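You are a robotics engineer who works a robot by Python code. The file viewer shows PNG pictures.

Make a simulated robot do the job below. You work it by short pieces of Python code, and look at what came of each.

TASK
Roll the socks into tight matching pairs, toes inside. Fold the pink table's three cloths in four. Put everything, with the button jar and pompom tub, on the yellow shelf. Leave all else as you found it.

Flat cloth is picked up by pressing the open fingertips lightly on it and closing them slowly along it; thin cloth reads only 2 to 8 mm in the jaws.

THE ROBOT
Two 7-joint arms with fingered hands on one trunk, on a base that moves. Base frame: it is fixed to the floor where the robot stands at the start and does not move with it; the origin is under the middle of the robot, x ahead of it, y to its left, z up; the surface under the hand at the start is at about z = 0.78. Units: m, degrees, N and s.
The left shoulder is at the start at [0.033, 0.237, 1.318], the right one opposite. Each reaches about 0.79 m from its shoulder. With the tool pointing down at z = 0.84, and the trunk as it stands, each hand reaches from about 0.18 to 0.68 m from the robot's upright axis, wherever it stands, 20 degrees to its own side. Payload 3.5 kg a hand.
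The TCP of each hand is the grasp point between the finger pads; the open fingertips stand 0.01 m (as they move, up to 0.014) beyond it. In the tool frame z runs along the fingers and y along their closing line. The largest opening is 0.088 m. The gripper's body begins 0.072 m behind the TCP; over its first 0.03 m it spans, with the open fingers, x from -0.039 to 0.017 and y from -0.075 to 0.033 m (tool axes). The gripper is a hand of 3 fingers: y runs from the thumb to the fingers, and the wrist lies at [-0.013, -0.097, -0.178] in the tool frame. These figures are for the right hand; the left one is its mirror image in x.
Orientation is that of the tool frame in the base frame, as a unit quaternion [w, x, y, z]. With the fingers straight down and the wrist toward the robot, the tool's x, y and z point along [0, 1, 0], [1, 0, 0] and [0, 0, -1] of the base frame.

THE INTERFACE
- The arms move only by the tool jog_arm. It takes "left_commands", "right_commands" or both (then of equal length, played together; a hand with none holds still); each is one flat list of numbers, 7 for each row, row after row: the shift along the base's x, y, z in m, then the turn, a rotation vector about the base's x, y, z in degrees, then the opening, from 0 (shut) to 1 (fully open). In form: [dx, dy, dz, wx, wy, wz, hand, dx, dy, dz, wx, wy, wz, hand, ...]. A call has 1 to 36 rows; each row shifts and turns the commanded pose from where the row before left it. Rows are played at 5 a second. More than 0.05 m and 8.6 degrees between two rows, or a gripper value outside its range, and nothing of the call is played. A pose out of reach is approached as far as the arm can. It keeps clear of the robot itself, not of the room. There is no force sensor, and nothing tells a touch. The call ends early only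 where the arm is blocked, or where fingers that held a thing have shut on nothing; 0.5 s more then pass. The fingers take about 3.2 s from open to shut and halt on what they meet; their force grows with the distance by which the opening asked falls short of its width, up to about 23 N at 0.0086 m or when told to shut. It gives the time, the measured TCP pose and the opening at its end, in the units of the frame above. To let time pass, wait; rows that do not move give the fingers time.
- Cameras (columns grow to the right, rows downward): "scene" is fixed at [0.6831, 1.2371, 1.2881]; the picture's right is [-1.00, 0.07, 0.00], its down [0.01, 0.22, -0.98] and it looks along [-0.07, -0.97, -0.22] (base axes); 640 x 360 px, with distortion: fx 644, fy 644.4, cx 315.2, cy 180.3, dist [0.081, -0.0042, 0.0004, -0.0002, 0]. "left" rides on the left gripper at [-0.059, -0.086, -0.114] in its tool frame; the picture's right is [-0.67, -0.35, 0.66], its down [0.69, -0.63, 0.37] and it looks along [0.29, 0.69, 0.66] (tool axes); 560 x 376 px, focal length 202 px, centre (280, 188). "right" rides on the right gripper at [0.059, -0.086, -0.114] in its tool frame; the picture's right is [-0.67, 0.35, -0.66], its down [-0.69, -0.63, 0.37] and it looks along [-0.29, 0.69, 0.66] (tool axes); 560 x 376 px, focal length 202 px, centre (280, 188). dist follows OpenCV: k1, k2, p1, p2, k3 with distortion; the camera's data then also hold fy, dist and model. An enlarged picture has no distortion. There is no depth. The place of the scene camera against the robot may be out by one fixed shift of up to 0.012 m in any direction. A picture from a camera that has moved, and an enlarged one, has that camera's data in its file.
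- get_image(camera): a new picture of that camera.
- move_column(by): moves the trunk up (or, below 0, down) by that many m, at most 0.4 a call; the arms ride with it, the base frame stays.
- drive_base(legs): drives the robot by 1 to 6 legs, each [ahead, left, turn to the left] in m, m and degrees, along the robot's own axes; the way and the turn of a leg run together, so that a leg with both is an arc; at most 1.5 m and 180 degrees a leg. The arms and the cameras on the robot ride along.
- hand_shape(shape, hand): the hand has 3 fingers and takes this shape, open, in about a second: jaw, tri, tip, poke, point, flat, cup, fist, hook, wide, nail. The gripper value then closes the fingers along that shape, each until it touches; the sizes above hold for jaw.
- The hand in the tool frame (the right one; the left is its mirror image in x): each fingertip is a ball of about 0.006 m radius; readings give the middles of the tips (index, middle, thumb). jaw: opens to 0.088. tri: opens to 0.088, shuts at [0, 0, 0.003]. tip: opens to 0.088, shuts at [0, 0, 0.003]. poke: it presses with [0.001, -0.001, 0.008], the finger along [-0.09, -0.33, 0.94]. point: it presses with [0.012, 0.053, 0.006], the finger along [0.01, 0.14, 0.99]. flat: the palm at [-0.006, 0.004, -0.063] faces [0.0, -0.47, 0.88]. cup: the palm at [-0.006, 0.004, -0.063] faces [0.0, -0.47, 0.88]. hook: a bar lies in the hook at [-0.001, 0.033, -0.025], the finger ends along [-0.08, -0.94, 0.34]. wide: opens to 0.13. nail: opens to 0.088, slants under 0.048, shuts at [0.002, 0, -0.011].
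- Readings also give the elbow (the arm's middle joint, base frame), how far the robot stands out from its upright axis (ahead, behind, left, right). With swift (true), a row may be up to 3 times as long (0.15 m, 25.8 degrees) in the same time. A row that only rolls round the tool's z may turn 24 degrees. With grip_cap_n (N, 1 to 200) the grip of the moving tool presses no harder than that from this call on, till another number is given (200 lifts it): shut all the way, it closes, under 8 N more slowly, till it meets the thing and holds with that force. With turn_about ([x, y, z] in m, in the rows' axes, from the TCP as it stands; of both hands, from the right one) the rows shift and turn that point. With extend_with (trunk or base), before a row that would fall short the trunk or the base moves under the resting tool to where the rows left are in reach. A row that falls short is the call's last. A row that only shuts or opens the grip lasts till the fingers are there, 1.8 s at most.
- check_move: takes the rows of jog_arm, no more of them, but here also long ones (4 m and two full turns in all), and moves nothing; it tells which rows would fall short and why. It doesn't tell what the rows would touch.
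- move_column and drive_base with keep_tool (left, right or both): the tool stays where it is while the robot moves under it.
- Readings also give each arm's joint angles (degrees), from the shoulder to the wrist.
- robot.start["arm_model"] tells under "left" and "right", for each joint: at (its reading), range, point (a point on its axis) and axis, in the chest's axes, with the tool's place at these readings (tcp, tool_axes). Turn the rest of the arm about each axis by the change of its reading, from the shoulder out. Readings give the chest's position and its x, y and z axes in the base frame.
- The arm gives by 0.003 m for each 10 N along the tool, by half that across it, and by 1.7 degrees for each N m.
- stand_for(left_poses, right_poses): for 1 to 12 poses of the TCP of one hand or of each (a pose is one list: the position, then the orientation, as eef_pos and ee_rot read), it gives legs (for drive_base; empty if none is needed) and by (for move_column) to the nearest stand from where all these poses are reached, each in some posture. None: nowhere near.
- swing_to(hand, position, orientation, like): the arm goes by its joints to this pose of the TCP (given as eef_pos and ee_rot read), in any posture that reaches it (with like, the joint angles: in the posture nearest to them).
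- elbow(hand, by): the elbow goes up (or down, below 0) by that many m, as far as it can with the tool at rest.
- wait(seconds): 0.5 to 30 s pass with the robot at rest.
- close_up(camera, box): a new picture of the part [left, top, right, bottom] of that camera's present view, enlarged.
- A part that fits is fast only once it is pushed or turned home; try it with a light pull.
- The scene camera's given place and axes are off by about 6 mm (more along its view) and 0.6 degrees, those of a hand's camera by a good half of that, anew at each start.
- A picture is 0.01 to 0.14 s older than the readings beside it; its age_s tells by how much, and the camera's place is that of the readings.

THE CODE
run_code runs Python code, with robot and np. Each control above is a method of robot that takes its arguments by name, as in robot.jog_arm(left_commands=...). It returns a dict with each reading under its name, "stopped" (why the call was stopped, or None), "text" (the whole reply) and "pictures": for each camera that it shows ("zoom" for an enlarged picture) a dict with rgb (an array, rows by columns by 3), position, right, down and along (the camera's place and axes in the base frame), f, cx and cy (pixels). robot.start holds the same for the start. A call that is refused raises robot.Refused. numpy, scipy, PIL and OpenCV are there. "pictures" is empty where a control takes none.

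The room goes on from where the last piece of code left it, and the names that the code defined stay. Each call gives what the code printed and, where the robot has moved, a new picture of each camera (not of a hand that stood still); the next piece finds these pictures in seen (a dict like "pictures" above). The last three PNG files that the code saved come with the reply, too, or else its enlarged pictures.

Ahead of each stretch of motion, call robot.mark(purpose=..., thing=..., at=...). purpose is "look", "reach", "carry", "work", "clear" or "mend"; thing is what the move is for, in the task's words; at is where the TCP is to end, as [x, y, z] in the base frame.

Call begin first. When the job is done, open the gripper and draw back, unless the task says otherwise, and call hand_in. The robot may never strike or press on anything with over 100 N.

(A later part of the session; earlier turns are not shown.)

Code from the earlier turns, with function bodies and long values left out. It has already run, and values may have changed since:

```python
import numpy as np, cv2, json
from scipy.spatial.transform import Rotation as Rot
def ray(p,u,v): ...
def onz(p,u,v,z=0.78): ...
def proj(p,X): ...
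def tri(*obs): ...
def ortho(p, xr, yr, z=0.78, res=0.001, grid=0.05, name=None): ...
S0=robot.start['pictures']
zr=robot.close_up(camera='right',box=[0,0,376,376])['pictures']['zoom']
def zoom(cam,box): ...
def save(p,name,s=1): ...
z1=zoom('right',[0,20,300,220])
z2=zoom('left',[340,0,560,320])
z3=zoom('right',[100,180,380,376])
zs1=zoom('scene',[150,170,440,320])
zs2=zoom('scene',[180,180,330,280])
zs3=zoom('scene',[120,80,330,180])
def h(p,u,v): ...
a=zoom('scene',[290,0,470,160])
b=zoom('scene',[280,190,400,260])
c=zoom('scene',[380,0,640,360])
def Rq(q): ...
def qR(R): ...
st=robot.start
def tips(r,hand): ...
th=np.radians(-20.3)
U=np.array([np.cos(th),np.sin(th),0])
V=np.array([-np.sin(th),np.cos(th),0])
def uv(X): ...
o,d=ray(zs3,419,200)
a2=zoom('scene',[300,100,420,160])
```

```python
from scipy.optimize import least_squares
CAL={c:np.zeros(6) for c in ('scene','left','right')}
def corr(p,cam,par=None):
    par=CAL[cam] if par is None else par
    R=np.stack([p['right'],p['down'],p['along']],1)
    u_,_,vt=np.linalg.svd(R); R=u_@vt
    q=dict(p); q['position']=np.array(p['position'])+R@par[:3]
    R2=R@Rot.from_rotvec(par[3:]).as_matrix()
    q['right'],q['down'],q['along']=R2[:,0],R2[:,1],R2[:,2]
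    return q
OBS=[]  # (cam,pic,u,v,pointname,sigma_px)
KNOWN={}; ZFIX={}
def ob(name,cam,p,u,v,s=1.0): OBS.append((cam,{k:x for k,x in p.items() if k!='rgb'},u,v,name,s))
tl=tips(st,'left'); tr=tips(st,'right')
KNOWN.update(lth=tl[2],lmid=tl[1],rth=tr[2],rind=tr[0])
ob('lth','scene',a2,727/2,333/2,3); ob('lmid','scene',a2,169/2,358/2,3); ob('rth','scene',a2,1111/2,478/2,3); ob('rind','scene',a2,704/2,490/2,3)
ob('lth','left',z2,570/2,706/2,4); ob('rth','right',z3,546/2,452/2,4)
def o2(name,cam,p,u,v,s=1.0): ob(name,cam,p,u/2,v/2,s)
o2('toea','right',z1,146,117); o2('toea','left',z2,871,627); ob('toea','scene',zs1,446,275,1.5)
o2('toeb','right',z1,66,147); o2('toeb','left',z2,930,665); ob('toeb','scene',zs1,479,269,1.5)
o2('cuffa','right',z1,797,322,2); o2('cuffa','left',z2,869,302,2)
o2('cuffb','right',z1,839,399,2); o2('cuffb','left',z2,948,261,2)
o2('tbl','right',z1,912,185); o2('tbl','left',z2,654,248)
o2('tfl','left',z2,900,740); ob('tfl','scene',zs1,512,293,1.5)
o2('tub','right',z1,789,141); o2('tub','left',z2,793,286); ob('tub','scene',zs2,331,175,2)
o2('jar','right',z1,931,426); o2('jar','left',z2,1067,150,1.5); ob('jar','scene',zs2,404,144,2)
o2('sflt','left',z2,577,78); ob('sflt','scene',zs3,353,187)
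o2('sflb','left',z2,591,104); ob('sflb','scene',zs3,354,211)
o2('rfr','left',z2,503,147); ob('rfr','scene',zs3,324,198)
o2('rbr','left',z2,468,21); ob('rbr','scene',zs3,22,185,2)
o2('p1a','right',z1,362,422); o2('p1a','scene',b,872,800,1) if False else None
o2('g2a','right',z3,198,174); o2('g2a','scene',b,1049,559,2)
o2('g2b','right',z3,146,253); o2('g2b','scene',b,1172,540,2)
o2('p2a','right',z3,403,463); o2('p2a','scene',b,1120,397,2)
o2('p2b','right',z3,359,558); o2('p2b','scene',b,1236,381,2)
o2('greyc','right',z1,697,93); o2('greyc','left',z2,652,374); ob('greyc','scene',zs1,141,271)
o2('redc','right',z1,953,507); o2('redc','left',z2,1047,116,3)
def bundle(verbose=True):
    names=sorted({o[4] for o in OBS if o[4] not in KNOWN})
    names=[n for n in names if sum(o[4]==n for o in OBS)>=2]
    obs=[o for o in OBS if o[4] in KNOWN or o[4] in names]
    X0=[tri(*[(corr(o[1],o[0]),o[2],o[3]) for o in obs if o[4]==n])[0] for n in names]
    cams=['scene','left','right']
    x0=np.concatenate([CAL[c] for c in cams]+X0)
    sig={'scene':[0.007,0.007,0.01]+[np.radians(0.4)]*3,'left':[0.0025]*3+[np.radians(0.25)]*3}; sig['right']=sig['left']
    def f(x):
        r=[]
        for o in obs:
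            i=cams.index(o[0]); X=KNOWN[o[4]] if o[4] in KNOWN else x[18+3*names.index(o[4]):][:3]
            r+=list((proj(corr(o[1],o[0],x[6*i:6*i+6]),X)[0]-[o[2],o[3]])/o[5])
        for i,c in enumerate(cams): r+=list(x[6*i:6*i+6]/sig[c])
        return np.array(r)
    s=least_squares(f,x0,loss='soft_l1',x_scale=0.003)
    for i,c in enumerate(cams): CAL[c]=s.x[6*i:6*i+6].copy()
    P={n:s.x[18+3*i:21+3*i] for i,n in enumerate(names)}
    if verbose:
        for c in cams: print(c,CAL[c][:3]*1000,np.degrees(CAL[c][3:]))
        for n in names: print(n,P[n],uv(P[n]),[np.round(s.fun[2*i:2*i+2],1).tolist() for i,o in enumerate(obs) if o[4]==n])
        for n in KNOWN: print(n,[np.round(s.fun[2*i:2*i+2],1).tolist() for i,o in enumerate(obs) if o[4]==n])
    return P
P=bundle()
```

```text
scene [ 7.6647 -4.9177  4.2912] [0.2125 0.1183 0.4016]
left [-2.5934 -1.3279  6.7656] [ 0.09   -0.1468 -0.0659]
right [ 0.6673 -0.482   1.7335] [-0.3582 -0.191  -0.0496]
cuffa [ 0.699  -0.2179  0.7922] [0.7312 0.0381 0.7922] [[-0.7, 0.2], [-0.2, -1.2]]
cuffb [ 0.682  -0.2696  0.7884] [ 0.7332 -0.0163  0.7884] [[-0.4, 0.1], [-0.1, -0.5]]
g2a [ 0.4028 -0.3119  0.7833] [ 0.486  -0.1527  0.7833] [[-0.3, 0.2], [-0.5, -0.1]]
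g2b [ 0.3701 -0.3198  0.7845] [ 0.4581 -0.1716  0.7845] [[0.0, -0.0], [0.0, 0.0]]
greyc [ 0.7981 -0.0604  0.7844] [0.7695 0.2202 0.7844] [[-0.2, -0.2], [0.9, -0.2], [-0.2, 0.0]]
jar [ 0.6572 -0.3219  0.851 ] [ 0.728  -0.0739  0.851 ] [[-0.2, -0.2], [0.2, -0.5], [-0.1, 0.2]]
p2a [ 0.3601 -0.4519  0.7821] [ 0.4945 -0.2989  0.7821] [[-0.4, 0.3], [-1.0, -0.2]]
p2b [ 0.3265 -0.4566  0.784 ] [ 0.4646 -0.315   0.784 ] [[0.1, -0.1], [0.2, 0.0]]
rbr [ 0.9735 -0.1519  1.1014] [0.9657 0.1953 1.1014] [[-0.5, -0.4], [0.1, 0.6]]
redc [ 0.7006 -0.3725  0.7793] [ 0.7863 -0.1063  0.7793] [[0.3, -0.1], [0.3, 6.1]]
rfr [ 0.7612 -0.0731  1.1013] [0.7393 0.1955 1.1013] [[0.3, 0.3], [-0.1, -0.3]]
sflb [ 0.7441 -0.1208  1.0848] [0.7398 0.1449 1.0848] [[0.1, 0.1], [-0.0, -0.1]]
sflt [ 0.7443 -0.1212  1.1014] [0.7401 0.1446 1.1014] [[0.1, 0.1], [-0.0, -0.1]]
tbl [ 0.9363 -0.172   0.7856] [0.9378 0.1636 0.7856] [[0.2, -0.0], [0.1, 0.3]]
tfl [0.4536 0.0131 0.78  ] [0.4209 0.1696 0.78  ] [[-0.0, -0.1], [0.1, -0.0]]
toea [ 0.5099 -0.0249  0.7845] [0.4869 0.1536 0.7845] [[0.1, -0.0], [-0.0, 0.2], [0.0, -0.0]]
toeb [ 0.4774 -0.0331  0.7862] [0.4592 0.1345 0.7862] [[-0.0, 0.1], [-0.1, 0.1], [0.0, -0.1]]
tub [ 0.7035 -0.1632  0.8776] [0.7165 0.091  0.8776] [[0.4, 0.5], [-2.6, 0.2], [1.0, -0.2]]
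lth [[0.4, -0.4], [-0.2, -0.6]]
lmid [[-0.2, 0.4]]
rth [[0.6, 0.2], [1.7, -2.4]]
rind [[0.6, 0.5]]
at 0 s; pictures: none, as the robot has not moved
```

```python
RT=np.stack([U,V,[0,0,1]],1)   # table axes in base frame
def W(x): return np.array(x,float)@RT.T      # table -> base
def T(x): return np.array(x,float)@RT        # base -> table
def tcam(p,cam):
    q=corr(p,cam)
    for k in ('position','right','down','along'): q[k]=T(q[k])
    return q
ortho(tcam(zr,'right'),(0.38,1.0),(-0.6,0.25),z=0.785,res=0.0007,name='a.png')
ortho(tcam(zs1,'scene'),(0.38,1.0),(-0.6,0.25),z=0.785,res=0.0007,name='b.png')
q3=tcam(zs3,'scene')
o,d=ray(q3,419,200)
for uu in (0.955,0.965,0.975): print('room corner',o+d*(uu-o[0])/d[0])
for px in [(404,94),(63,174),(590,99),(353,187)]: print('shelf',onz(q3,*px,1.1014))
q1=tcam(zs1,'scene'); print('table fr',onz(q1,607,107,0.78))
qc=tcam(c,'scene')
for px in [(1036,303),(1015,700),(1130,352)]:
    o,d=ray(corr(c,'scene'),px[0]/2,px[1]/2)
    print('column',[o+d*(yy-o[1])/d[1] for yy in (0.15,0,-0.15)])
for px in [(940,200),(985,200)]:
    o,d=ray(qc,px[0]/2,px[1]/2); print('door',o+d*(-0.53-o[1])/d[1])
AM=st['arm_model']
def fk(hand,q,full=False):
    m=AM[hand]; R=np.eye(3); t=np.zeros(3); pts=[]; axs=[]
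    for i in range(7):
        p=np.array(m['point'][i]); ax=np.array(m['axis'][i]); ax=ax/np.linalg.norm(ax)
        pts.append(R@p+t); axs.append(R@ax)
        Ri=Rot.from_rotvec(ax*np.radians(q[i]-m['at'][i])).as_matrix()
        t=R@(p-Ri@p)+t; R=R@Ri
    return R@np.array(m['tcp'])+t, R@np.array(m['tool_axes']).T, np.array(pts), np.array(axs)
for hd in ('left','right'):
    p,R,pts,axs=fk(hd,st[hd+'_joint angles'])
    C=np.array(st['chest axes']).T; cp=np.array(st['chest position'])
    print(hd,C@p+cp, C@R, pts@C.T+cp)
    print('in tool',(pts-p)@R, axs@R)
print(robot.check_move(right_commands=[0,0,-0.1,0,0,0,1]))
```

```text
room corner [ 0.955 -0.529  0.987]
room corner [ 0.965  -0.5547  0.9829]
room corner [ 0.975  -0.5803  0.9789]
shelf [ 0.9531 -0.4899  1.1014]
shelf [0.9713 0.1327 1.1014]
shelf [ 0.7535 -0.4809  1.1014]
shelf [0.7399 0.145  1.1014]
table fr [ 0.4141 -0.5073  0.78  ]
column [array([0.2493, 0.15  , 1.0968]), array([ 0.1903, -0.    ,  1.0698]), array([ 0.1312, -0.15  ,  1.0427])]
column [array([0.2464, 0.15  , 0.7209]), array([0.187 , 0.    , 0.6418]), array([ 0.1276, -0.15  ,  0.5626])]
column [array([0.1614, 0.15  , 1.0513]), array([0.0902, 0.    , 1.0179]), array([ 0.019 , -0.15  ,  0.9845])]
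door [ 0.3072 -0.53    1.1147]
door [ 0.2444 -0.53    1.1159]
left [0.5371 0.0408 1.1324] [[-0.0004  1.      0.0008]
 [ 1.      0.0005 -0.0005]
 [-0.0005  0.0008 -0.9999]] [[0.0147 0.173  1.3079]
 [0.0326 0.2372 1.3178]
 [0.1117 0.2587 1.28  ]
 [0.3084 0.2853 1.2031]
 [0.368  0.215  1.2295]
 [0.4401 0.0535 1.3102]
 [0.4732 0.0535 1.2662]]
in tool [[ 0.1323 -0.5222 -0.176 ]
 [ 0.1965 -0.5043 -0.186 ]
 [ 0.218  -0.4252 -0.1481]
 [ 0.2445 -0.2286 -0.071 ]
 [ 0.1742 -0.1689 -0.0974]
 [ 0.0127 -0.0969 -0.1779]
 [ 0.0127 -0.0637 -0.1339]] [[-0.9552 -0.0053  0.296 ]
 [-0.263   0.4739 -0.8404]
 [-0.2383 -0.876  -0.4194]
 [-0.5188 -0.2503  0.8174]
 [ 0.8313 -0.3706  0.4141]
 [ 0.1025 -0.9878  0.118 ]
 [-0.     -0.6018 -0.7986]]
right [ 0.3792 -0.3796  1.0392] [[ 0.0002  0.9999  0.0017]
 [ 1.     -0.0002  0.0002]
 [ 0.0002  0.0017 -0.9999]] [[ 0.0147 -0.173   1.3078]
 [ 0.0134 -0.2404  1.3079]
 [ 0.0081 -0.3132  1.2546]
 [ 0.0242 -0.4854  1.1307]
 [ 0.1171 -0.4694  1.149 ]
 [ 0.2821 -0.3923  1.2168]
 [ 0.3152 -0.3922  1.173 ]]
in tool [[ 0.2065 -0.3641 -0.2692]
 [ 0.1391 -0.3654 -0.2693]
 [ 0.0664 -0.3708 -0.216 ]
 [-0.1059 -0.3548 -0.0921]
 [-0.0899 -0.262  -0.1102]
 [-0.0127 -0.0969 -0.1778]
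 [-0.0126 -0.0638 -0.1339]] [[-0.9553  0.0052 -0.2957]
 [ 0.0184 -0.9968 -0.0772]
 [-0.8056 -0.0606  0.5893]
 [-0.5867 -0.0566 -0.8078]
 [ 0.3971  0.8492 -0.3479]
 [-0.5426  0.84   -0.0067]
 [-0.0001  0.6017  0.7986]]
{'stopped': None, 'text': 'every row is in reach\nright fingertips at the last pose, as now bent (base frame): [[0.429, -0.375, 0.936], [0.43, -0.389, 0.935], [0.33, -0.38, 0.937]]', 'every row is in reach': '', 'right fingertips at the last pose, as now bent (base frame)': [[0.429, -0.375, 0.936], [0.43, -0.389, 0.935], [0.33, -0.38, 0.937]], 'pictures': {}}
at 0 s; pictures: scene, a.png, b.png
```

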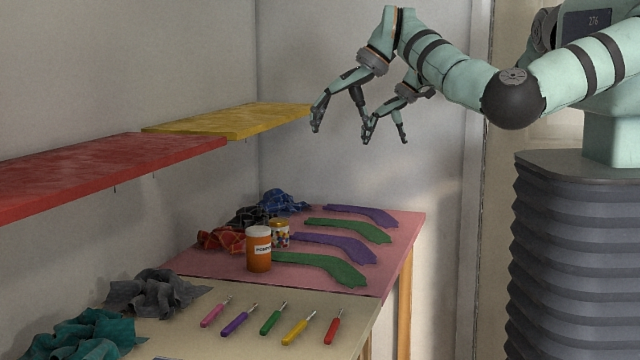

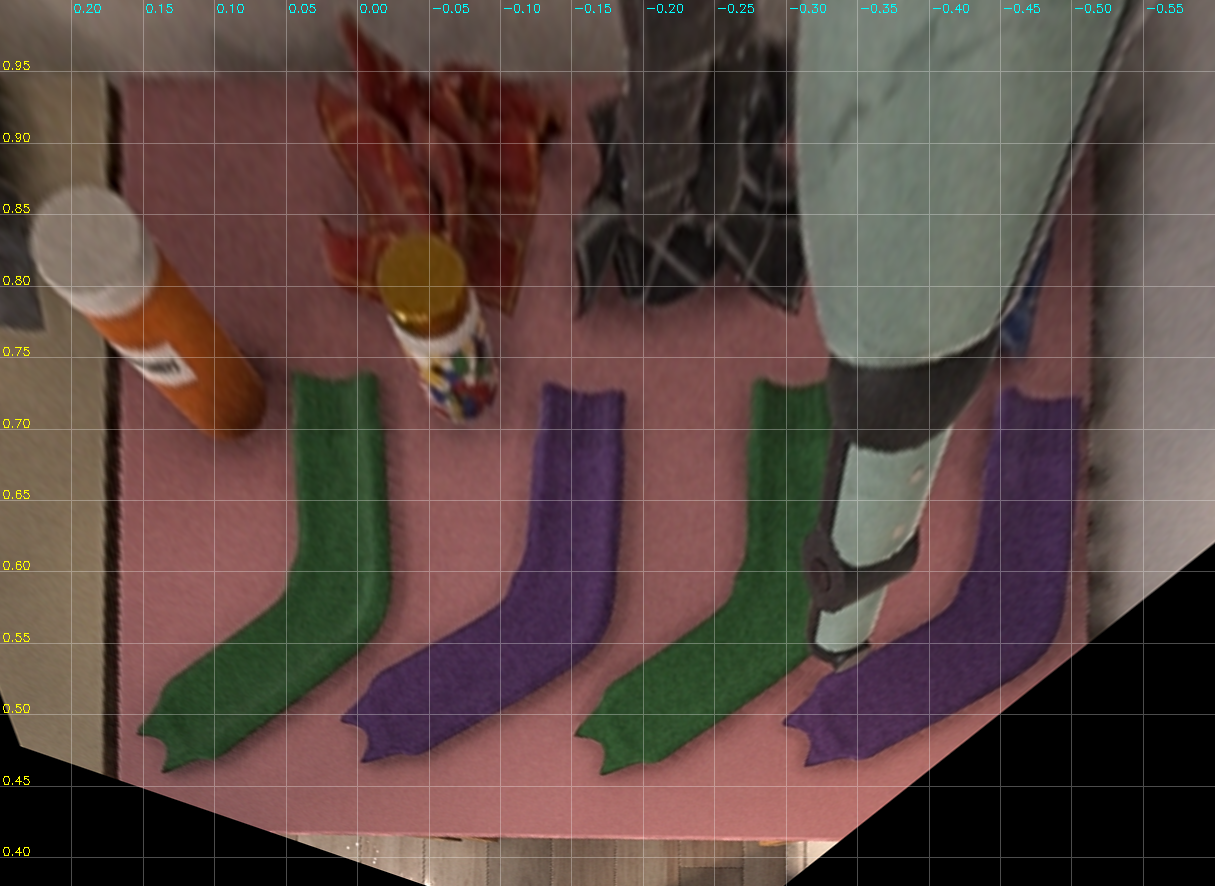

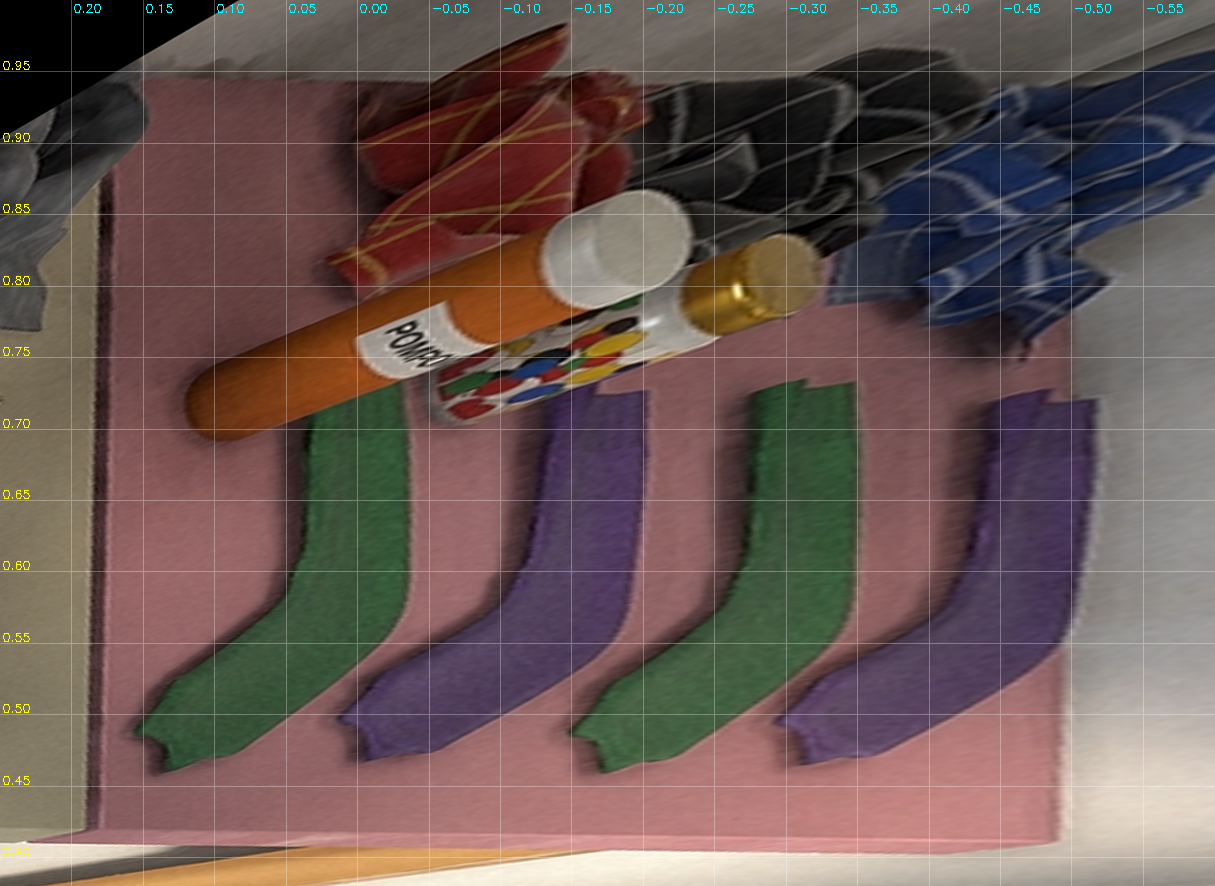

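```python
def rz(a): return Rot.from_euler('z',a,degrees=True).as_matrix()
def ry(a): return Rot.from_euler('y',a,degrees=True).as_matrix()
def rx(a): return Rot.from_euler('x',a,degrees=True).as_matrix()
R0=np.array([[0,1,0],[1,0,0],[0,0,-1.]]).T
def ori(yaw=0,tilt=0,roll=0):
    # table frame. yaw: where thumb->fingers points; tilt>0: top of hand leans ahead (fingers point back); roll>0: top leans right
    return rz(yaw)@ry(tilt)@rx(roll)@R0
_AX={h_:np.array([np.array(x)/np.linalg.norm(x) for x in AM[h_]['axis']]) for h_ in AM}
_PT={h_:np.array(AM[h_]['point']) for h_ in AM}
def rod(ax,t):
    K=np.array([[0,-ax[2],ax[1]],[ax[2],0,-ax[0]],[-ax[1],ax[0],0]]); return np.eye(3)+np.sin(t)*K+(1-np.cos(t))*K@K
_TA={}
for h_ in AM:
    u_,_,vt=np.linalg.svd(np.array(AM[h_]['tool_axes']).T); _TA[h_]=u_@vt
def fk(hand,q):
    m=AM[hand]; R=np.eye(3); t=np.zeros(3); pts=np.zeros((7,3)); axs=np.zeros((7,3))
    for i in range(7):
        p=_PT[hand][i]; ax=_AX[hand][i]
        pts[i]=R@p+t; axs[i]=R@ax
        Ri=rod(ax,np.radians(q[i]-m['at'][i])); t=R@(p-Ri@p)+t; R=R@Ri
    return R@np.array(m['tcp'])+t, R@_TA[hand], pts, axs
def chest_of(bu,bv,hd,dz=0):
    return rz(hd)@np.array([-0.0229,-0.002,1.3073+dz])+[bu,bv,0], rz(hd)@ry(-1)
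def ik(hand,p,R,ch,q0,iters=60,qref=None,w=0.05):
    cp,C=ch; p=C.T@(np.array(p)-cp); R=C.T@R; q=np.array(q0,float); rg=np.array(AM[hand]['range'])
    for it in range(iters):
        x,Rx,pts,axs=fk(hand,q)
        e=np.concatenate([p-x,0.2*Rot.from_matrix(R@Rx.T).as_rotvec()])
        J=np.concatenate([np.cross(axs,x-pts).T,0.2*axs.T])
        Ji=J.T@np.linalg.inv(J@J.T+1e-4*np.eye(6)); dq=Ji@e
        if qref is not None and it<iters-15: dq+=(np.eye(7)-Ji@J)@np.radians(qref-q)*w*np.array([1,1,1,1,1,1,1])
        elif np.linalg.norm(e)<2e-4: break
        m=np.abs(dq).max()
        if m>0.3: dq*=0.3/m
        q=np.clip(q+np.degrees(dq),rg[:,0]+2,rg[:,1]-2)
    return q,np.linalg.norm(e),pts@C.T+cp
qL=np.array(st['left_joint angles']); qR_=np.array(st['right_joint angles'])
tests={'L toe G2':('left',(0.48,-0.175,0.79),ori(-55)),'L toe P2':('left',(0.49,-0.32,0.79),ori(-58)),'L toe G1':('left',(0.48,0.135,0.79),ori(-55)),
'R cuff G2':('right',(0.72,-0.305,0.79),ori(0,-10)),'R cuff P2':('right',(0.71,-0.475,0.79),ori(-15,-10)),'R cuff G1':('right',(0.72,0.015,0.79),ori(0,-10)),
'L s0':('left',(0.49,0.12,0.80),ori(-55,-40)),'L s1':('left',(0.51,0.10,0.81),ori(-55,65)),
'L s2':('left',(0.55,0.02,0.80),ori(0,-40)),'L s3':('left',(0.57,0.02,0.81),ori(0,65)),
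'L p1':('left',(0.54,-0.08,0.81),ori(-55,65)),'L p3':('left',(0.55,-0.14,0.81),ori(-10,65)),'R p3':('right',(0.55,-0.14,0.81),ori(0,65))}
for stand in [(0.15,0.0,0,-0.1),(0.15,-0.03,-10,-0.12),(0.16,0.0,-15,-0.15)]:
    ch=chest_of(*stand); print(stand)
    for n,(hd,p,R) in tests.items():
        q,e,pts=ik(hd,p,R,ch,qL if hd=='left' else qR_,qref=np.array([30,35,-20,80,60,-70,40.]),iters=80)
        print('  ',n,np.round(q),round(e,3),'elbow',np.round(pts[3],2),'wrist',np.round(pts[5],2))
```

```text
(0.15, 0.0, 0, -0.1)
   L toe G2 [ 30.  -4. -61.  81.  35. -73.  38.] 0.0 elbow [0.33 0.18 0.96] wrist [ 0.43 -0.09  0.97]
   L toe P2 [ 60. -21. -74.  25.  50. -43.  34.] 0.1 elbow [0.38 0.07 1.06] wrist [ 0.49 -0.17  0.96]
   L toe G1 [ 10.  44. -43. 116.  59. -63.  12.] 0.0 elbow [0.24 0.43 0.99] wrist [0.43 0.22 0.97]
   R cuff G2 [ 23.  32. -22.  74.  34. -50.  37.] 0.0 elbow [ 0.32 -0.38  0.98] wrist [ 0.59 -0.32  0.95]
   R cuff P2 [ 22.  41. -16.  62.  40. -42.  33.] 0.0 elbow [ 0.31 -0.43  1.01] wrist [ 0.58 -0.45  0.95]
   R cuff G1 [ 42.  -1. -43.  54.   7. -64.  77.] 0.0 elbow [ 0.38 -0.19  1.  ] wrist [0.59 0.   0.95]
   L s0 [  8.  53. -57. 104.  17.  14.  12.] 0.0 elbow [0.22 0.47 1.01] wrist [0.39 0.28 0.87]
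   L s1 [  53.   12.  -68.   64.  109. -135.   56.] 0.0 elbow [0.43 0.24 1.04] wrist [0.59 0.01 0.97]
   L s2 [ 12.  16. -67.  95. -36. -81. 113.] 0.0 elbow [0.25 0.29 0.92] wrist [0.36 0.03 0.87]
   L s3 [  68.   -9.  -14.    4.   67. -112.   57.] 0.011 elbow [0.43 0.14 1.08] wrist [0.68 0.04 0.98]
   L p1 [  72.  -21.  -40.    4.   66. -110.   27.] 0.086 elbow [0.41 0.08 1.09] wrist [ 0.62 -0.1   1.  ]
   L p3 [  61.  -18.  -27.   25.   70. -116.   74.] 0.065 elbow [0.41 0.06 1.12] wrist [ 0.62 -0.09  1.  ]
   R p3 [  49.   19.  -48.   51.  112. -130.   80.] 0.0 elbow [ 0.42 -0.28  1.04] wrist [ 0.67 -0.15  0.97]
(0.15, -0.03, -10, -0.12)
   L toe G2 [ 24.   7. -55.  98.  36. -82.  45.] 0.0 elbow [0.35 0.18 0.92] wrist [ 0.43 -0.09  0.97]
   L toe P2 [ 42. -16. -55.  59.  32. -67.  41.] 0.0 elbow [0.37 0.04 0.98] wrist [ 0.45 -0.23  0.97]
   L toe G1 [ -4.  57. -32. 126.  58. -57.  15.] 0.0 elbow [0.26 0.44 1.01] wrist [0.43 0.22 0.97]
   R cuff G2 [ 35.  22. -30.  66.  33. -52.  37.] 0.0 elbow [ 0.31 -0.38  0.98] wrist [ 0.59 -0.32  0.95]
   R cuff P2 [ 35.  32. -24.  56.  37. -45.  34.] 0.0 elbow [ 0.3  -0.43  1.  ] wrist [ 0.58 -0.45  0.95]
   R cuff G1 [ 59. -18. -51.  25.  11. -51.  77.] 0.0 elbow [ 0.38 -0.16  1.05] wrist [0.59 0.   0.95]
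   L s0 [-12.  61. -40. 112.  17.  17.  10.] 0.0 elbow [0.22 0.46 1.03] wrist [0.39 0.28 0.87]
   L s1 [  55.   34.  -76.   85.  118. -126.   62.] 0.0 elbow [0.48 0.26 1.06] wrist [0.59 0.01 0.97]
   L s2 [  3.  25. -58. 108. -36. -84. 111.] 0.0 elbow [0.26 0.3  0.91] wrist [0.36 0.03 0.87]
   L s3 [  51.   23.  -52.   56.  119. -126.   90.] 0.0 elbow [0.48 0.21 1.03] wrist [0.69 0.03 0.97]
   L p1 [  61.  -15.  -28.   23.   71. -134.   43.] 0.0 elbow [0.43 0.02 1.06] wrist [ 0.62 -0.17  0.97]
   L p3 [  71.  -13.  -13.    4.   67. -113.   64.] 0.021 elbow [0.44 0.04 1.07] wrist [ 0.66 -0.13  0.98]
   R p3 [  61.   -7.  -20.   20.   78. -130.   64.] 0.0 elbow [ 0.41 -0.22  1.06] wrist [ 0.67 -0.15  0.97]
(0.16, 0.0, -15, -0.15)
   L toe G2 [ 25.   6. -53. 102.  37. -91.  53.] 0.0 elbow [0.38 0.18 0.9 ] wrist [ 0.43 -0.09  0.97]
   L toe P2 [ 45. -16. -53.  62.  33. -73.  48.] 0.0 elbow [0.4  0.05 0.96] wrist [ 0.45 -0.23  0.97]
   L toe G1 [ -9.  57. -28. 135.  54. -64.  27.] 0.0 elbow [0.29 0.47 0.98] wrist [0.43 0.22 0.97]
   R cuff G2 [ 39.  22. -31.  67.  40. -54.  32.] 0.0 elbow [ 0.31 -0.36  0.96] wrist [ 0.59 -0.32  0.95]
   R cuff P2 [ 41.  31. -25.  52.  45. -46.  27.] 0.0 elbow [ 0.3  -0.41  0.99] wrist [ 0.58 -0.45  0.95]
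   R cuff G1 [ 54. -14. -47.  42.  13. -61.  71.] 0.0 elbow [ 0.37 -0.17  1.  ] wrist [0.59 0.   0.95]
   L s0 [-23.  58. -30. 122.  20.   8.   8.] 0.0 elbow [0.23 0.48 0.99] wrist [0.39 0.28 0.87]
   L s1 [  59.   39.  -80.   94.  124. -123.   70.] 0.0 elbow [0.53 0.28 1.06] wrist [0.59 0.01 0.97]
   L s2 [  1.  22. -58. 114. -34. -93. 109.] 0.0 elbow [0.29 0.31 0.87] wrist [0.36 0.03 0.87]
   L s3 [  53.   33.  -61.   69.  128. -119.   97.] 0.0 elbow [0.52 0.26 1.03] wrist [0.69 0.03 0.97]
   L p1 [  61.   -4.  -49.   40.  108. -145.   66.] 0.0 elbow [0.47 0.07 1.02] wrist [ 0.62 -0.17  0.97]
   L p3 [  70.  -12.  -15.   11.   78. -123.   75.] 0.001 elbow [0.47 0.03 1.07] wrist [ 0.67 -0.15  0.97]
   R p3 [  61.   -4.  -30.   30.   95. -142.   74.] 0.0 elbow [ 0.4  -0.22  1.03] wrist [ 0.67 -0.15  0.97]
at 0 s; pictures: none, as the robot has not moved
```

```python
from scipy.interpolate import PchipInterpolator, CubicHermiteSpline
LAST=dict(st); CMD={}; LOG=[]; PICS=[]
def eul(Rt):
    a=Rot.from_matrix(Rt@R0.T).as_euler('ZYX',degrees=True); return a
def meas(hand,r=None):
    r=r or LAST
    return np.concatenate([T(r[hand+'_eef_pos']),eul(RT.T@Rq(r[hand+'_ee_rot']))])
def sync(hands=('left','right')):
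    for hd in hands:
        g=CMD[hd][6] if hd in CMD else 1.0
        CMD[hd]=np.concatenate([meas(hd),[g]])
sync()
def status(r=None):
    r=r or LAST
    if r.get('stopped'): print('STOPPED:',r['stopped'])
    b=r['robot x, y, heading']; print('t',r['time_s'],'base',T([b[0],b[1],0])[:2],round(b[2]+20.3,1),'chest',T(r['chest position']),'trunk',r['trunk travel left (down, up)'])
    for hd in ('left','right'):
        m=meas(hd,r)
        print(' ',hd,m[:3],np.round(m[3:],1),'err mm',np.round((m[:3]-CMD[hd][:3])*1000,1),'gap',r[hd+'_finger_gap'],'elbow',np.round(T(r[hd+'_elbow']),3),'q',r[hd+'_joint angles'])
def took(r):
    LAST.update({k:v for k,v in r.items() if k!='pictures'}); LOG.append({k:v for k,v in r.items() if k!='pictures'}); return r
def path(start,wps,ns,ease=True):
    # wps: list of 7-vectors (u,v,z,yaw,tilt,roll,open); None entries keep the former value
    pts=[np.array(start,float)]
    for w in wps:
        pts.append(np.array([pts[-1][i] if (w is None or w[i] is None) else w[i] for i in range(7)],float))
    pts=np.array(pts); t=np.concatenate([[0],np.cumsum(ns)]).astype(float)
    if len(t)>2: d=PchipInterpolator(t,pts[:,:6]).derivative()(t)
    else: d=np.tile((pts[1,:6]-pts[0,:6])/t[1],(2,1))
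    k=0.35 if ease else 1.0
    d[0]=k*(pts[1,:6]-pts[0,:6])/(t[1]-t[0]); d[-1]=k*(pts[-1,:6]-pts[-2,:6])/(t[-1]-t[-2])
    tt=np.arange(1,t[-1]+1)
    return np.column_stack([CubicHermiteSpline(t,pts[:,:6],d)(tt),np.interp(tt,t,pts[:,6])])
def rows_of(start,P):
    out=[]; prev=np.array(start)
    for p in P:
        dp=W(p[:3]-prev[:3]); w=W(Rot.from_matrix(ori(*p[3:6])@ori(*prev[3:6]).T).as_rotvec(degrees=True))
        out.append(list(dp)+list(w)+[float(np.clip(p[6],0,1))]); prev=p
    return np.array(out)
def plan(L=None,R=None,ns=None,ease=True):
    P={}
    if L is not None: P['left']=path(CMD['left'],L,ns,ease)
    if R is not None: P['right']=path(CMD['right'],R,ns,ease)
    return P
def chk(P,start=None,quiet=False):
    kw={}
    for hd in P:
        rw=rows_of(CMD[hd],P[hd])
        if not quiet: print(hd,len(rw),'rows, max step',np.linalg.norm(rw[:,:3],axis=1).max().round(4),np.linalg.norm(rw[:,3:6],axis=1).max().round(1))
        kw[hd+'_commands']=[float(x) for x in rw[:36].ravel()]
    t=robot.check_move(**kw)['text']
    t='\n'.join(l for l in t.split('\n') if 'fingertips at the last' not in l)
    if not quiet: print(t)
    return t
def run(P,show=True,**kw0):
    n=len(next(iter(P.values())))
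    for hd in P:
        rw=rows_of(CMD[hd],P[hd])
        assert np.linalg.norm(rw[:,:3],axis=1).max()<=(0.15 if kw0.get('swift') else 0.05) and np.linalg.norm(rw[:,3:6],axis=1).max()<=(25.8 if kw0.get('swift') else 8.6), ('step too big',hd,np.linalg.norm(rw[:,:3],axis=1).max(),np.linalg.norm(rw[:,3:6],axis=1).max())
    for i in range(0,n,36):
        kw=dict(kw0)
        for hd in P: kw[hd+'_commands']=[float(x) for x in rows_of(CMD[hd],P[hd][i:i+36]).ravel()]
        r=took(robot.jog_arm(**kw))
        for hd in P: CMD[hd]=P[hd][i:i+36][-1].copy()
        if r['stopped'] or 'short' in r['text']:
            print(r['text']); status(); 
            if r['stopped']:
                sync(list(P)); raise RuntimeError('stopped: '+str(r['stopped']))
    if show: status()
    return r
def go(L=None,R=None,ns=None,ease=True,**kw): return run(plan(L,R,ns,ease),**kw)
def mark(purpose,thing,at): robot.mark(purpose=purpose,thing=thing,at=[float(x) for x in W(at[:3])])
status()
stand=(0.14,-0.03,-10,-0.12)
b=LAST['robot x, y, heading']; b0=T([b[0],b[1],0]); h0=b[2]+20.3
def before_drive(p):
    q=np.array(p,float); dh=h0-stand[2]
    q[:3]=rz(dh)@(q[:3]-[stand[0],stand[1],stand[3]])+b0; q[3]+=dh; return q
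Lp=before_drive([0.46,-0.15,0.90,-55,0,0,0.5]); Rp=before_drive([0.66,-0.31,0.90,0,-10,0,0.5])
print(W(Lp[:3]),W(Rp[:3]),Lp,Rp)
P=plan([Lp],[Rp],[10]); chk(P)
```

```text
t 0.0 base [-0.0007  0.0006] 20.5 chest [-0.0209 -0.0094  1.3073] trunk [-0.381, 0.073]
  left [0.492  0.2239 1.1303] [20.3  0.2  0. ] err mm [0. 0. 0.] gap 0.0875 elbow [0.19  0.374 1.203] q [62.6, 23.4, -42.0, 92.7, 70.4, -118.5, 96.8]
  right [ 0.4893 -0.2249  1.0364] [20.3  0.1  0.1] err mm [0. 0. 0.] gap 0.0875 elbow [ 0.191 -0.447  1.131] q [-3.6, 53.7, 6.2, 125.2, 71.4, -91.3, 51.2]
[ 0.3357 -0.0606  1.02  ] [ 0.5609 -0.1827  1.02  ] [  0.3359   0.0596   1.02   -24.5      0.       0.       0.5   ] [  0.5894   0.0232   1.02    30.5    -10.       0.       0.5   ]
left 10 rows, max step 0.0331 5.9
right 10 rows, max step 0.0352 1.9
every row is in reach
at 0 s; pictures: scene
```

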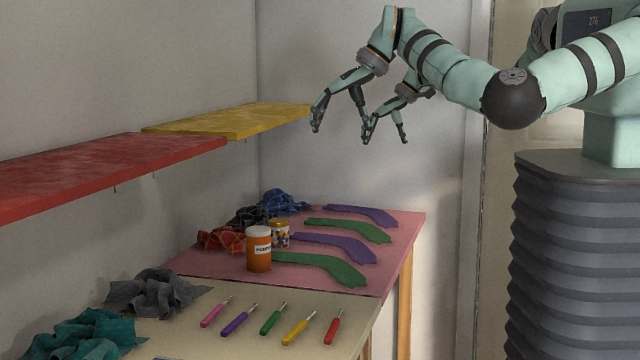

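```python
mark('reach','green sock',[0.46,-0.15,0.90])
r=run(P)
print(r['stands out'], r['left_fingertips'], r['right_fingertips'])
eb=T(r['right_elbow'])-b0; eb2=rz(stand[2]-h0)@eb+[stand[0],stand[1],stand[3]]; print('elbow after drive',eb2)
```

```text
t 3.1 base [-0.0007  0.0006] 20.5 chest [-0.0208 -0.0084  1.3069] trunk [-0.381, 0.073]
  left [0.3345 0.0606 1.0215] [-24.5  -0.1  -0. ] err mm [-1.3  1.   1.5] gap 0.0435 elbow [0.134 0.362 1.115] q [45.4, 20.8, -60.3, 119.4, 58.7, -100.7, 73.3]
  right [0.5886 0.0233 1.0216] [ 30.5 -10.1  -0.2] err mm [-0.9  0.1  1.6] gap 0.0432 elbow [ 0.313 -0.266  1.094] q [31.8, 28.8, -22.3, 97.7, 44.8, -81.7, 48.0]
[0.61, 0.23, 0.36, 0.43] [[-0.0055, 0.0289, 0.0025], [0.0097, 0.0277, 0.003], [-0.0002, -0.0277, 0.0026]] [[0.0047, 0.0275, 0.0027], [-0.0096, 0.0273, 0.0029], [-0.0008, -0.0275, 0.0019]]
elbow after drive [ 0.2748 -0.4188  0.974 ]
at 3 s; pictures: scene, right, left
```

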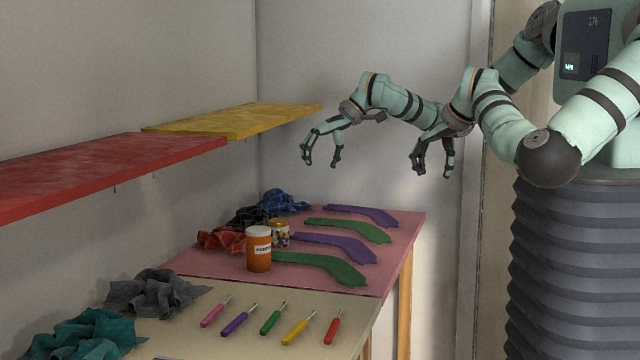

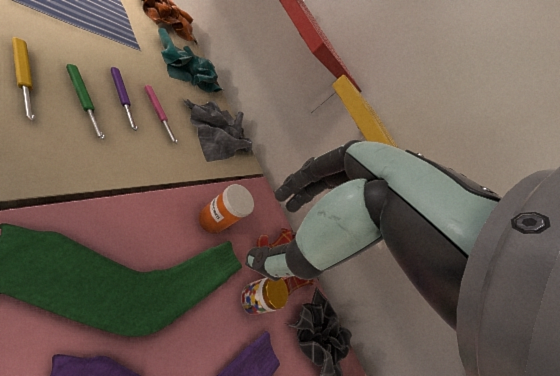

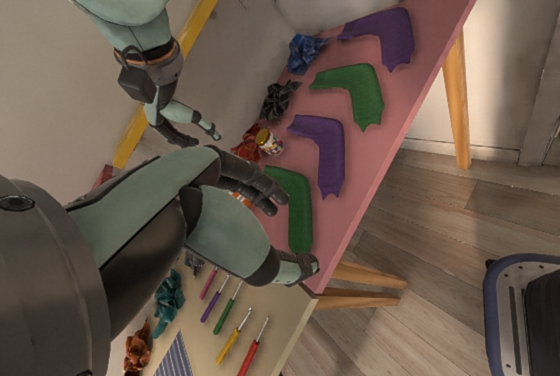

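```python
zA=zoom('left',[300,100,560,340]); zB=zoom('left',[240,0,460,260]); zC=zoom('right',[0,160,330,376])
save(zA,'a.png',2); save(zB,'b.png',2); save(zC,'c.png',2)
q=tcam(seen['left'],'left')
for n,px,z in [('leg',(403,283),0),('leg2',(398,302),0),('legR',(465,168),0),('wall',(420,156),0),('wall',(500,163),0),('doorframe',(540,165),0),('base',(487,262),0.1),('base',(487,262),0.2),('base',(484,330),0.1),('base',(484,330),0.2),('base',(550,255),0.1),('base',(550,255),0.2)]:
    X=onz(q,*px,z); print(n,z,X,W(X))
```

```text
leg 0 [0.4758 0.1335 0.    ] [ 0.4925 -0.0398  0.    ]
leg2 0 [0.4609 0.2179 0.    ] [0.5079 0.0444 0.    ]
legR 0 [ 0.4614 -0.4649  0.    ] [ 0.2715 -0.5961  0.    ]
wall 0 [ 0.657 -0.49   0.   ] [ 0.4462 -0.6875  0.    ]
wall 0 [ 0.3624 -0.513   0.    ] [ 0.1619 -0.6069  0.    ]
doorframe 0 [ 0.258  -0.5274  0.    ] [ 0.059  -0.5842  0.    ]
base 0.1 [ 0.2681 -0.0897  0.1   ] [ 0.2203 -0.1771  0.1   ]
base 0.2 [ 0.2653 -0.0769  0.2   ] [ 0.2221 -0.1641  0.2   ]
base 0.1 [0.2084 0.1185 0.1   ] [0.2366 0.0389 0.1   ]
base 0.2 [0.2113 0.1112 0.2   ] [0.2368 0.031  0.2   ]
base 0.1 [ 0.156  -0.1845  0.1   ] [ 0.0823 -0.2272  0.1   ]
base 0.2 [ 0.164  -0.1625  0.2   ] [ 0.0974 -0.2093  0.2   ]
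at 3 s; pictures: a.png, b.png, c.png
```

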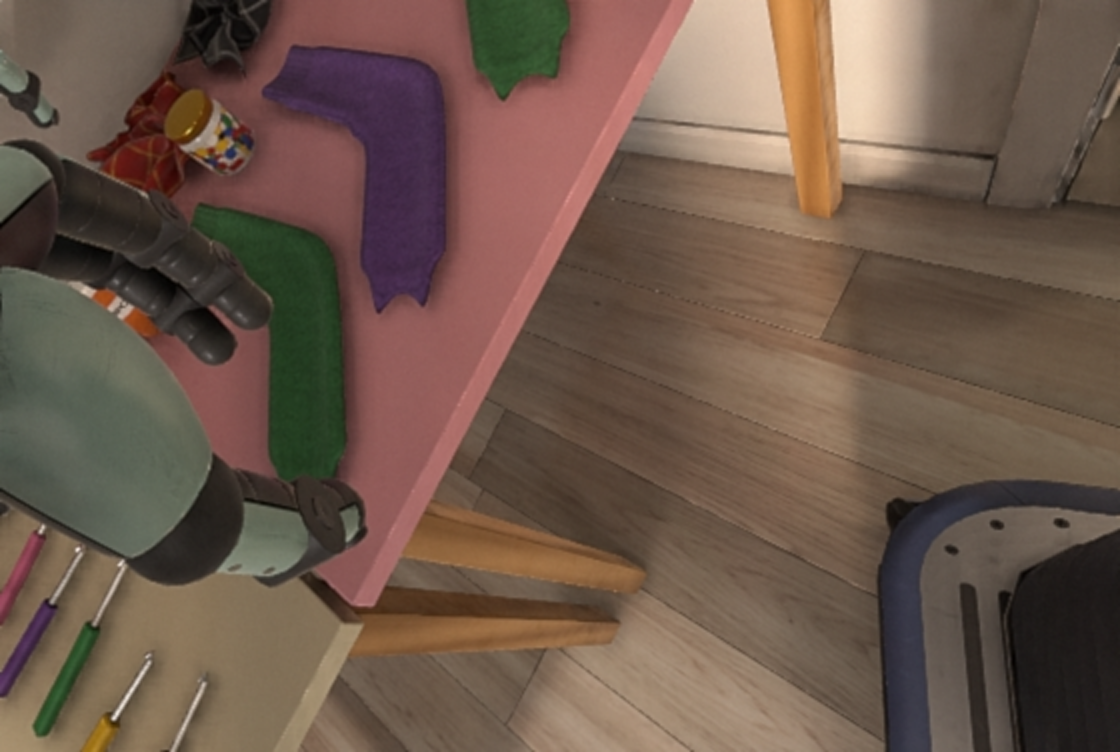

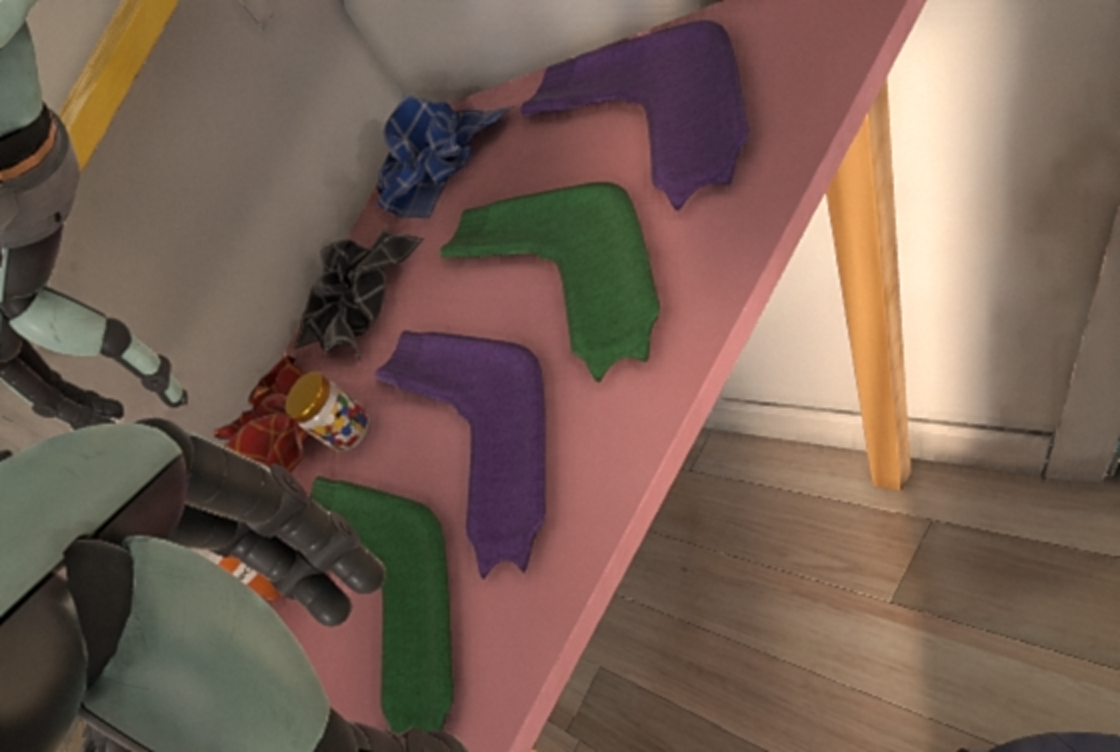

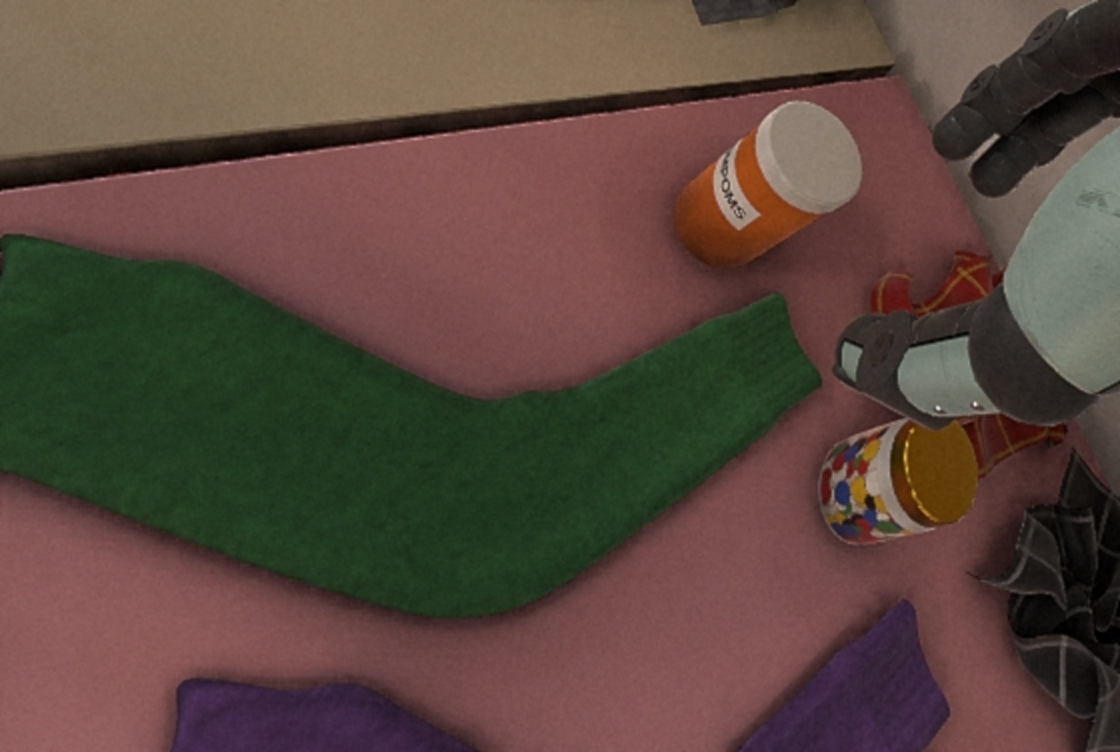

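```python
o2('g2a','left',zB,599,381); o2('g2b','left',zB,648,360); o2('p2a','left',zB,679,210)
o2('p1a','left',zA,380,313); o2('p1b','left',zA,425,307); o2('p1b','right',z1,290,466); ob('p1a','scene',zs1,473,225,1.5); ob('p1b','scene',zs1,499,219,1.5)
o2('tfl','left',zA,356,606); o2('jar','left',zB,307,394); o2('jar','right',zC,944,473); o2('tub','right',zC,816,152); o2('tbl','right',zC,899,76); o2('greyc','right',zC,701,25)
o2('cuffa','right',zC,781,294,2); o2('cuffb','right',zC,822,382,2)
OBS[:]=[o for o in OBS if o[4]!='redc']
P3=bundle()
mark('reach','green sock',[0.46,-0.15,0.90])
r=took(robot.drive_base(legs=[[0.135,-0.043,-30.5]])); sync(); status(); print(r['stands out'])
```

```text
scene [ 7.6721 -4.6987  8.4297] [0.2196 0.1611 0.0933]
left [-3.0884 -0.2431  6.9413] [-0.0875 -0.0641 -0.0304]
right [-0.0077  0.5649  4.3474] [-0.1755 -0.6721  0.1677]
cuffa [ 0.6965 -0.2152  0.7917] [0.728  0.0398 0.7917] [[-0.7, 0.1], [-0.3, -1.0], [0.0, 0.1]]
cuffb [ 0.6801 -0.2668  0.7883] [ 0.7304 -0.0143  0.7883] [[-0.1, -0.1], [-0.4, -0.4], [-0.1, 0.4]]
g2a [ 0.4014 -0.3096  0.7856] [ 0.4839 -0.1511  0.7856] [[-0.0, 0.2], [-0.4, -0.4], [0.3, 0.8]]
g2b [ 0.369  -0.3175  0.7869] [ 0.4563 -0.1698  0.7869] [[0.1, 0.1], [-0.0, -0.2], [0.0, 0.4]]
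greyc [ 0.7949 -0.0578  0.7847] [0.7656 0.2215 0.7847] [[-0.4, -0.4], [0.7, 0.1], [-0.1, 0.2], [0.6, 0.2]]
jar [ 0.6542 -0.3206  0.8509] [ 0.7248 -0.0737  0.8509] [[0.9, 0.4], [1.4, -0.8], [0.6, 0.3], [-0.4, 0.5], [-0.8, -1.7]]
p1a [ 0.4663 -0.1606  0.7861] [0.4931 0.0111 0.7861] [[-0.3, 0.3], [0.1, 0.3], [-2.5, -0.7]]
p1b [ 0.434  -0.1651  0.7882] [ 0.4643 -0.0042  0.7882] [[-0.3, -0.4], [-0.0, -0.1], [0.4, 0.5]]
p2a [ 0.3593 -0.4472  0.7851] [ 0.4921 -0.2948  0.7851] [[-0.3, 0.4], [-0.9, -0.3], [0.0, 0.3]]
p2b [ 0.3262 -0.4517  0.7871] [ 0.4627 -0.3105  0.7871] [[-0.0, 0.0], [-0.0, -0.0]]
rbr [ 0.9715 -0.1499  1.0994] [0.9632 0.1965 1.0994] [[-0.3, -0.3], [0.1, 0.4]]
rfr [ 0.7601 -0.0715  1.1002] [0.7377 0.1966 1.1002] [[0.4, 0.4], [-0.1, -0.3]]
sflb [ 0.743  -0.1191  1.0838] [0.7382 0.1461 1.0838] [[0.1, 0.1], [-0.0, -0.0]]
sflt [ 0.7433 -0.1196  1.1003] [0.7386 0.1457 1.1003] [[0.1, 0.1], [-0.0, -0.1]]
tbl [ 0.9328 -0.1695  0.786 ] [0.9336 0.1646 0.786 ] [[1.0, -0.3], [0.0, 0.1], [-0.8, 0.2]]
tfl [0.4515 0.0144 0.7813] [0.4185 0.1701 0.7813] [[0.1, 0.1], [0.5, 0.4], [-0.6, -0.2]]
toea [ 0.508  -0.0236  0.786 ] [0.4847 0.1541 0.786 ] [[0.0, -0.0], [-0.0, 0.0], [0.1, 0.0]]
toeb [ 0.4757 -0.0319  0.7877] [0.4572 0.1351 0.7877] [[-0.1, 0.0], [-0.0, -0.2], [0.0, -0.0]]
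tub [ 0.7013 -0.162   0.8775] [0.714  0.0914 0.8775] [[1.0, 0.4], [-2.1, -0.1], [1.1, -0.1], [-0.6, -0.1]]
lth [[0.4, -0.3], [0.0, -1.4]]
lmid [[-0.6, -0.0]]
rth [[0.5, 0.9], [2.8, -1.7]]
rind [[0.3, 0.8]]
t 5.1 base [ 0.1385 -0.031 ] -10.1 chest [ 0.1133 -0.0257  1.3068] trunk [-0.381, 0.073]
  left [ 0.4549 -0.1462  1.0221] [-54.9  -0.2  -0.1] err mm [0. 0. 0.] gap 0.0435 elbow [0.436 0.214 1.115] q [45.4, 20.8, -60.4, 119.5, 58.7, -100.8, 73.4]
  right [ 0.655  -0.3067  1.0228] [  0.1 -10.2  -0.2] err mm [0. 0. 0.] gap 0.0432 elbow [ 0.273 -0.417  1.094] q [31.7, 28.8, -22.3, 97.8, 44.8, -81.8, 48.1]
[0.61, 0.26, 0.36, 0.43]
at 5 s; pictures: scene, right, left
```

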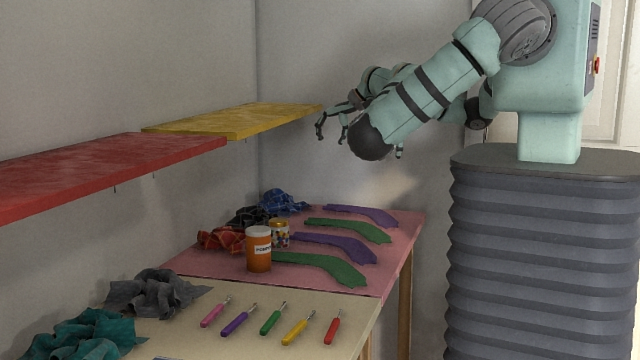

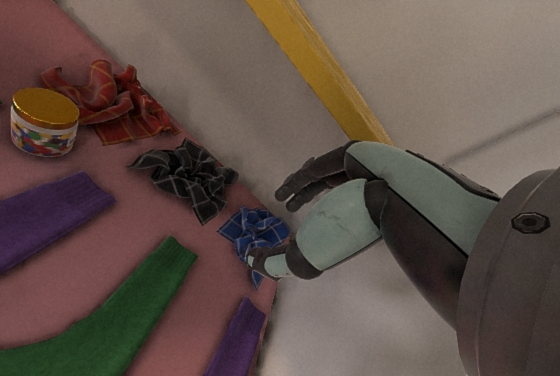

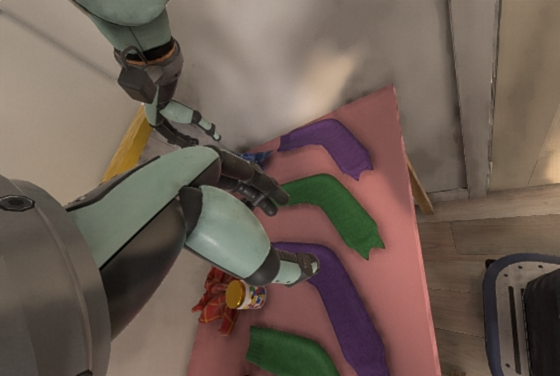

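```python
zD=zoom('right',[0,40,320,300]); zE=zoom('left',[220,70,440,376])
mark('reach','green sock',[0.455,-0.146,0.90])
r=took(robot.move_column(by=-0.12)); sync(); status(); print(r['chest axes'])
zF=zoom('right',[0,100,330,376]); zG=zoom('left',[230,70,500,376])
save(zD,'a.png',2); save(zF,'b.png',2); save(zG,'c.png',2)
```

```text
t 7.2 base [ 0.1385 -0.031 ] -10.1 chest [ 0.1403 -0.0315  1.1852] trunk [-0.261, 0.193]
  left [ 0.4559 -0.1467  0.903 ] [-54.8  -0.1  -0.2] err mm [0. 0. 0.] gap 0.0435 elbow [0.449 0.204 0.975] q [47.0, 19.9, -59.2, 124.4, 59.1, -108.2, 77.5]
  right [ 0.6561 -0.3073  0.9031] [  0.1 -10.2  -0.1] err mm [0. 0. 0.] gap 0.0432 elbow [ 0.279 -0.409  0.949] q [31.3, 26.3, -16.4, 105.1, 44.5, -88.5, 47.5]
[[0.8581, -0.5031, -0.1023], [0.5058, 0.8626, 0.0006], [0.088, -0.0522, 0.9948]]
at 7 s; pictures: scene, right, left, a.png, b.png, c.png
```

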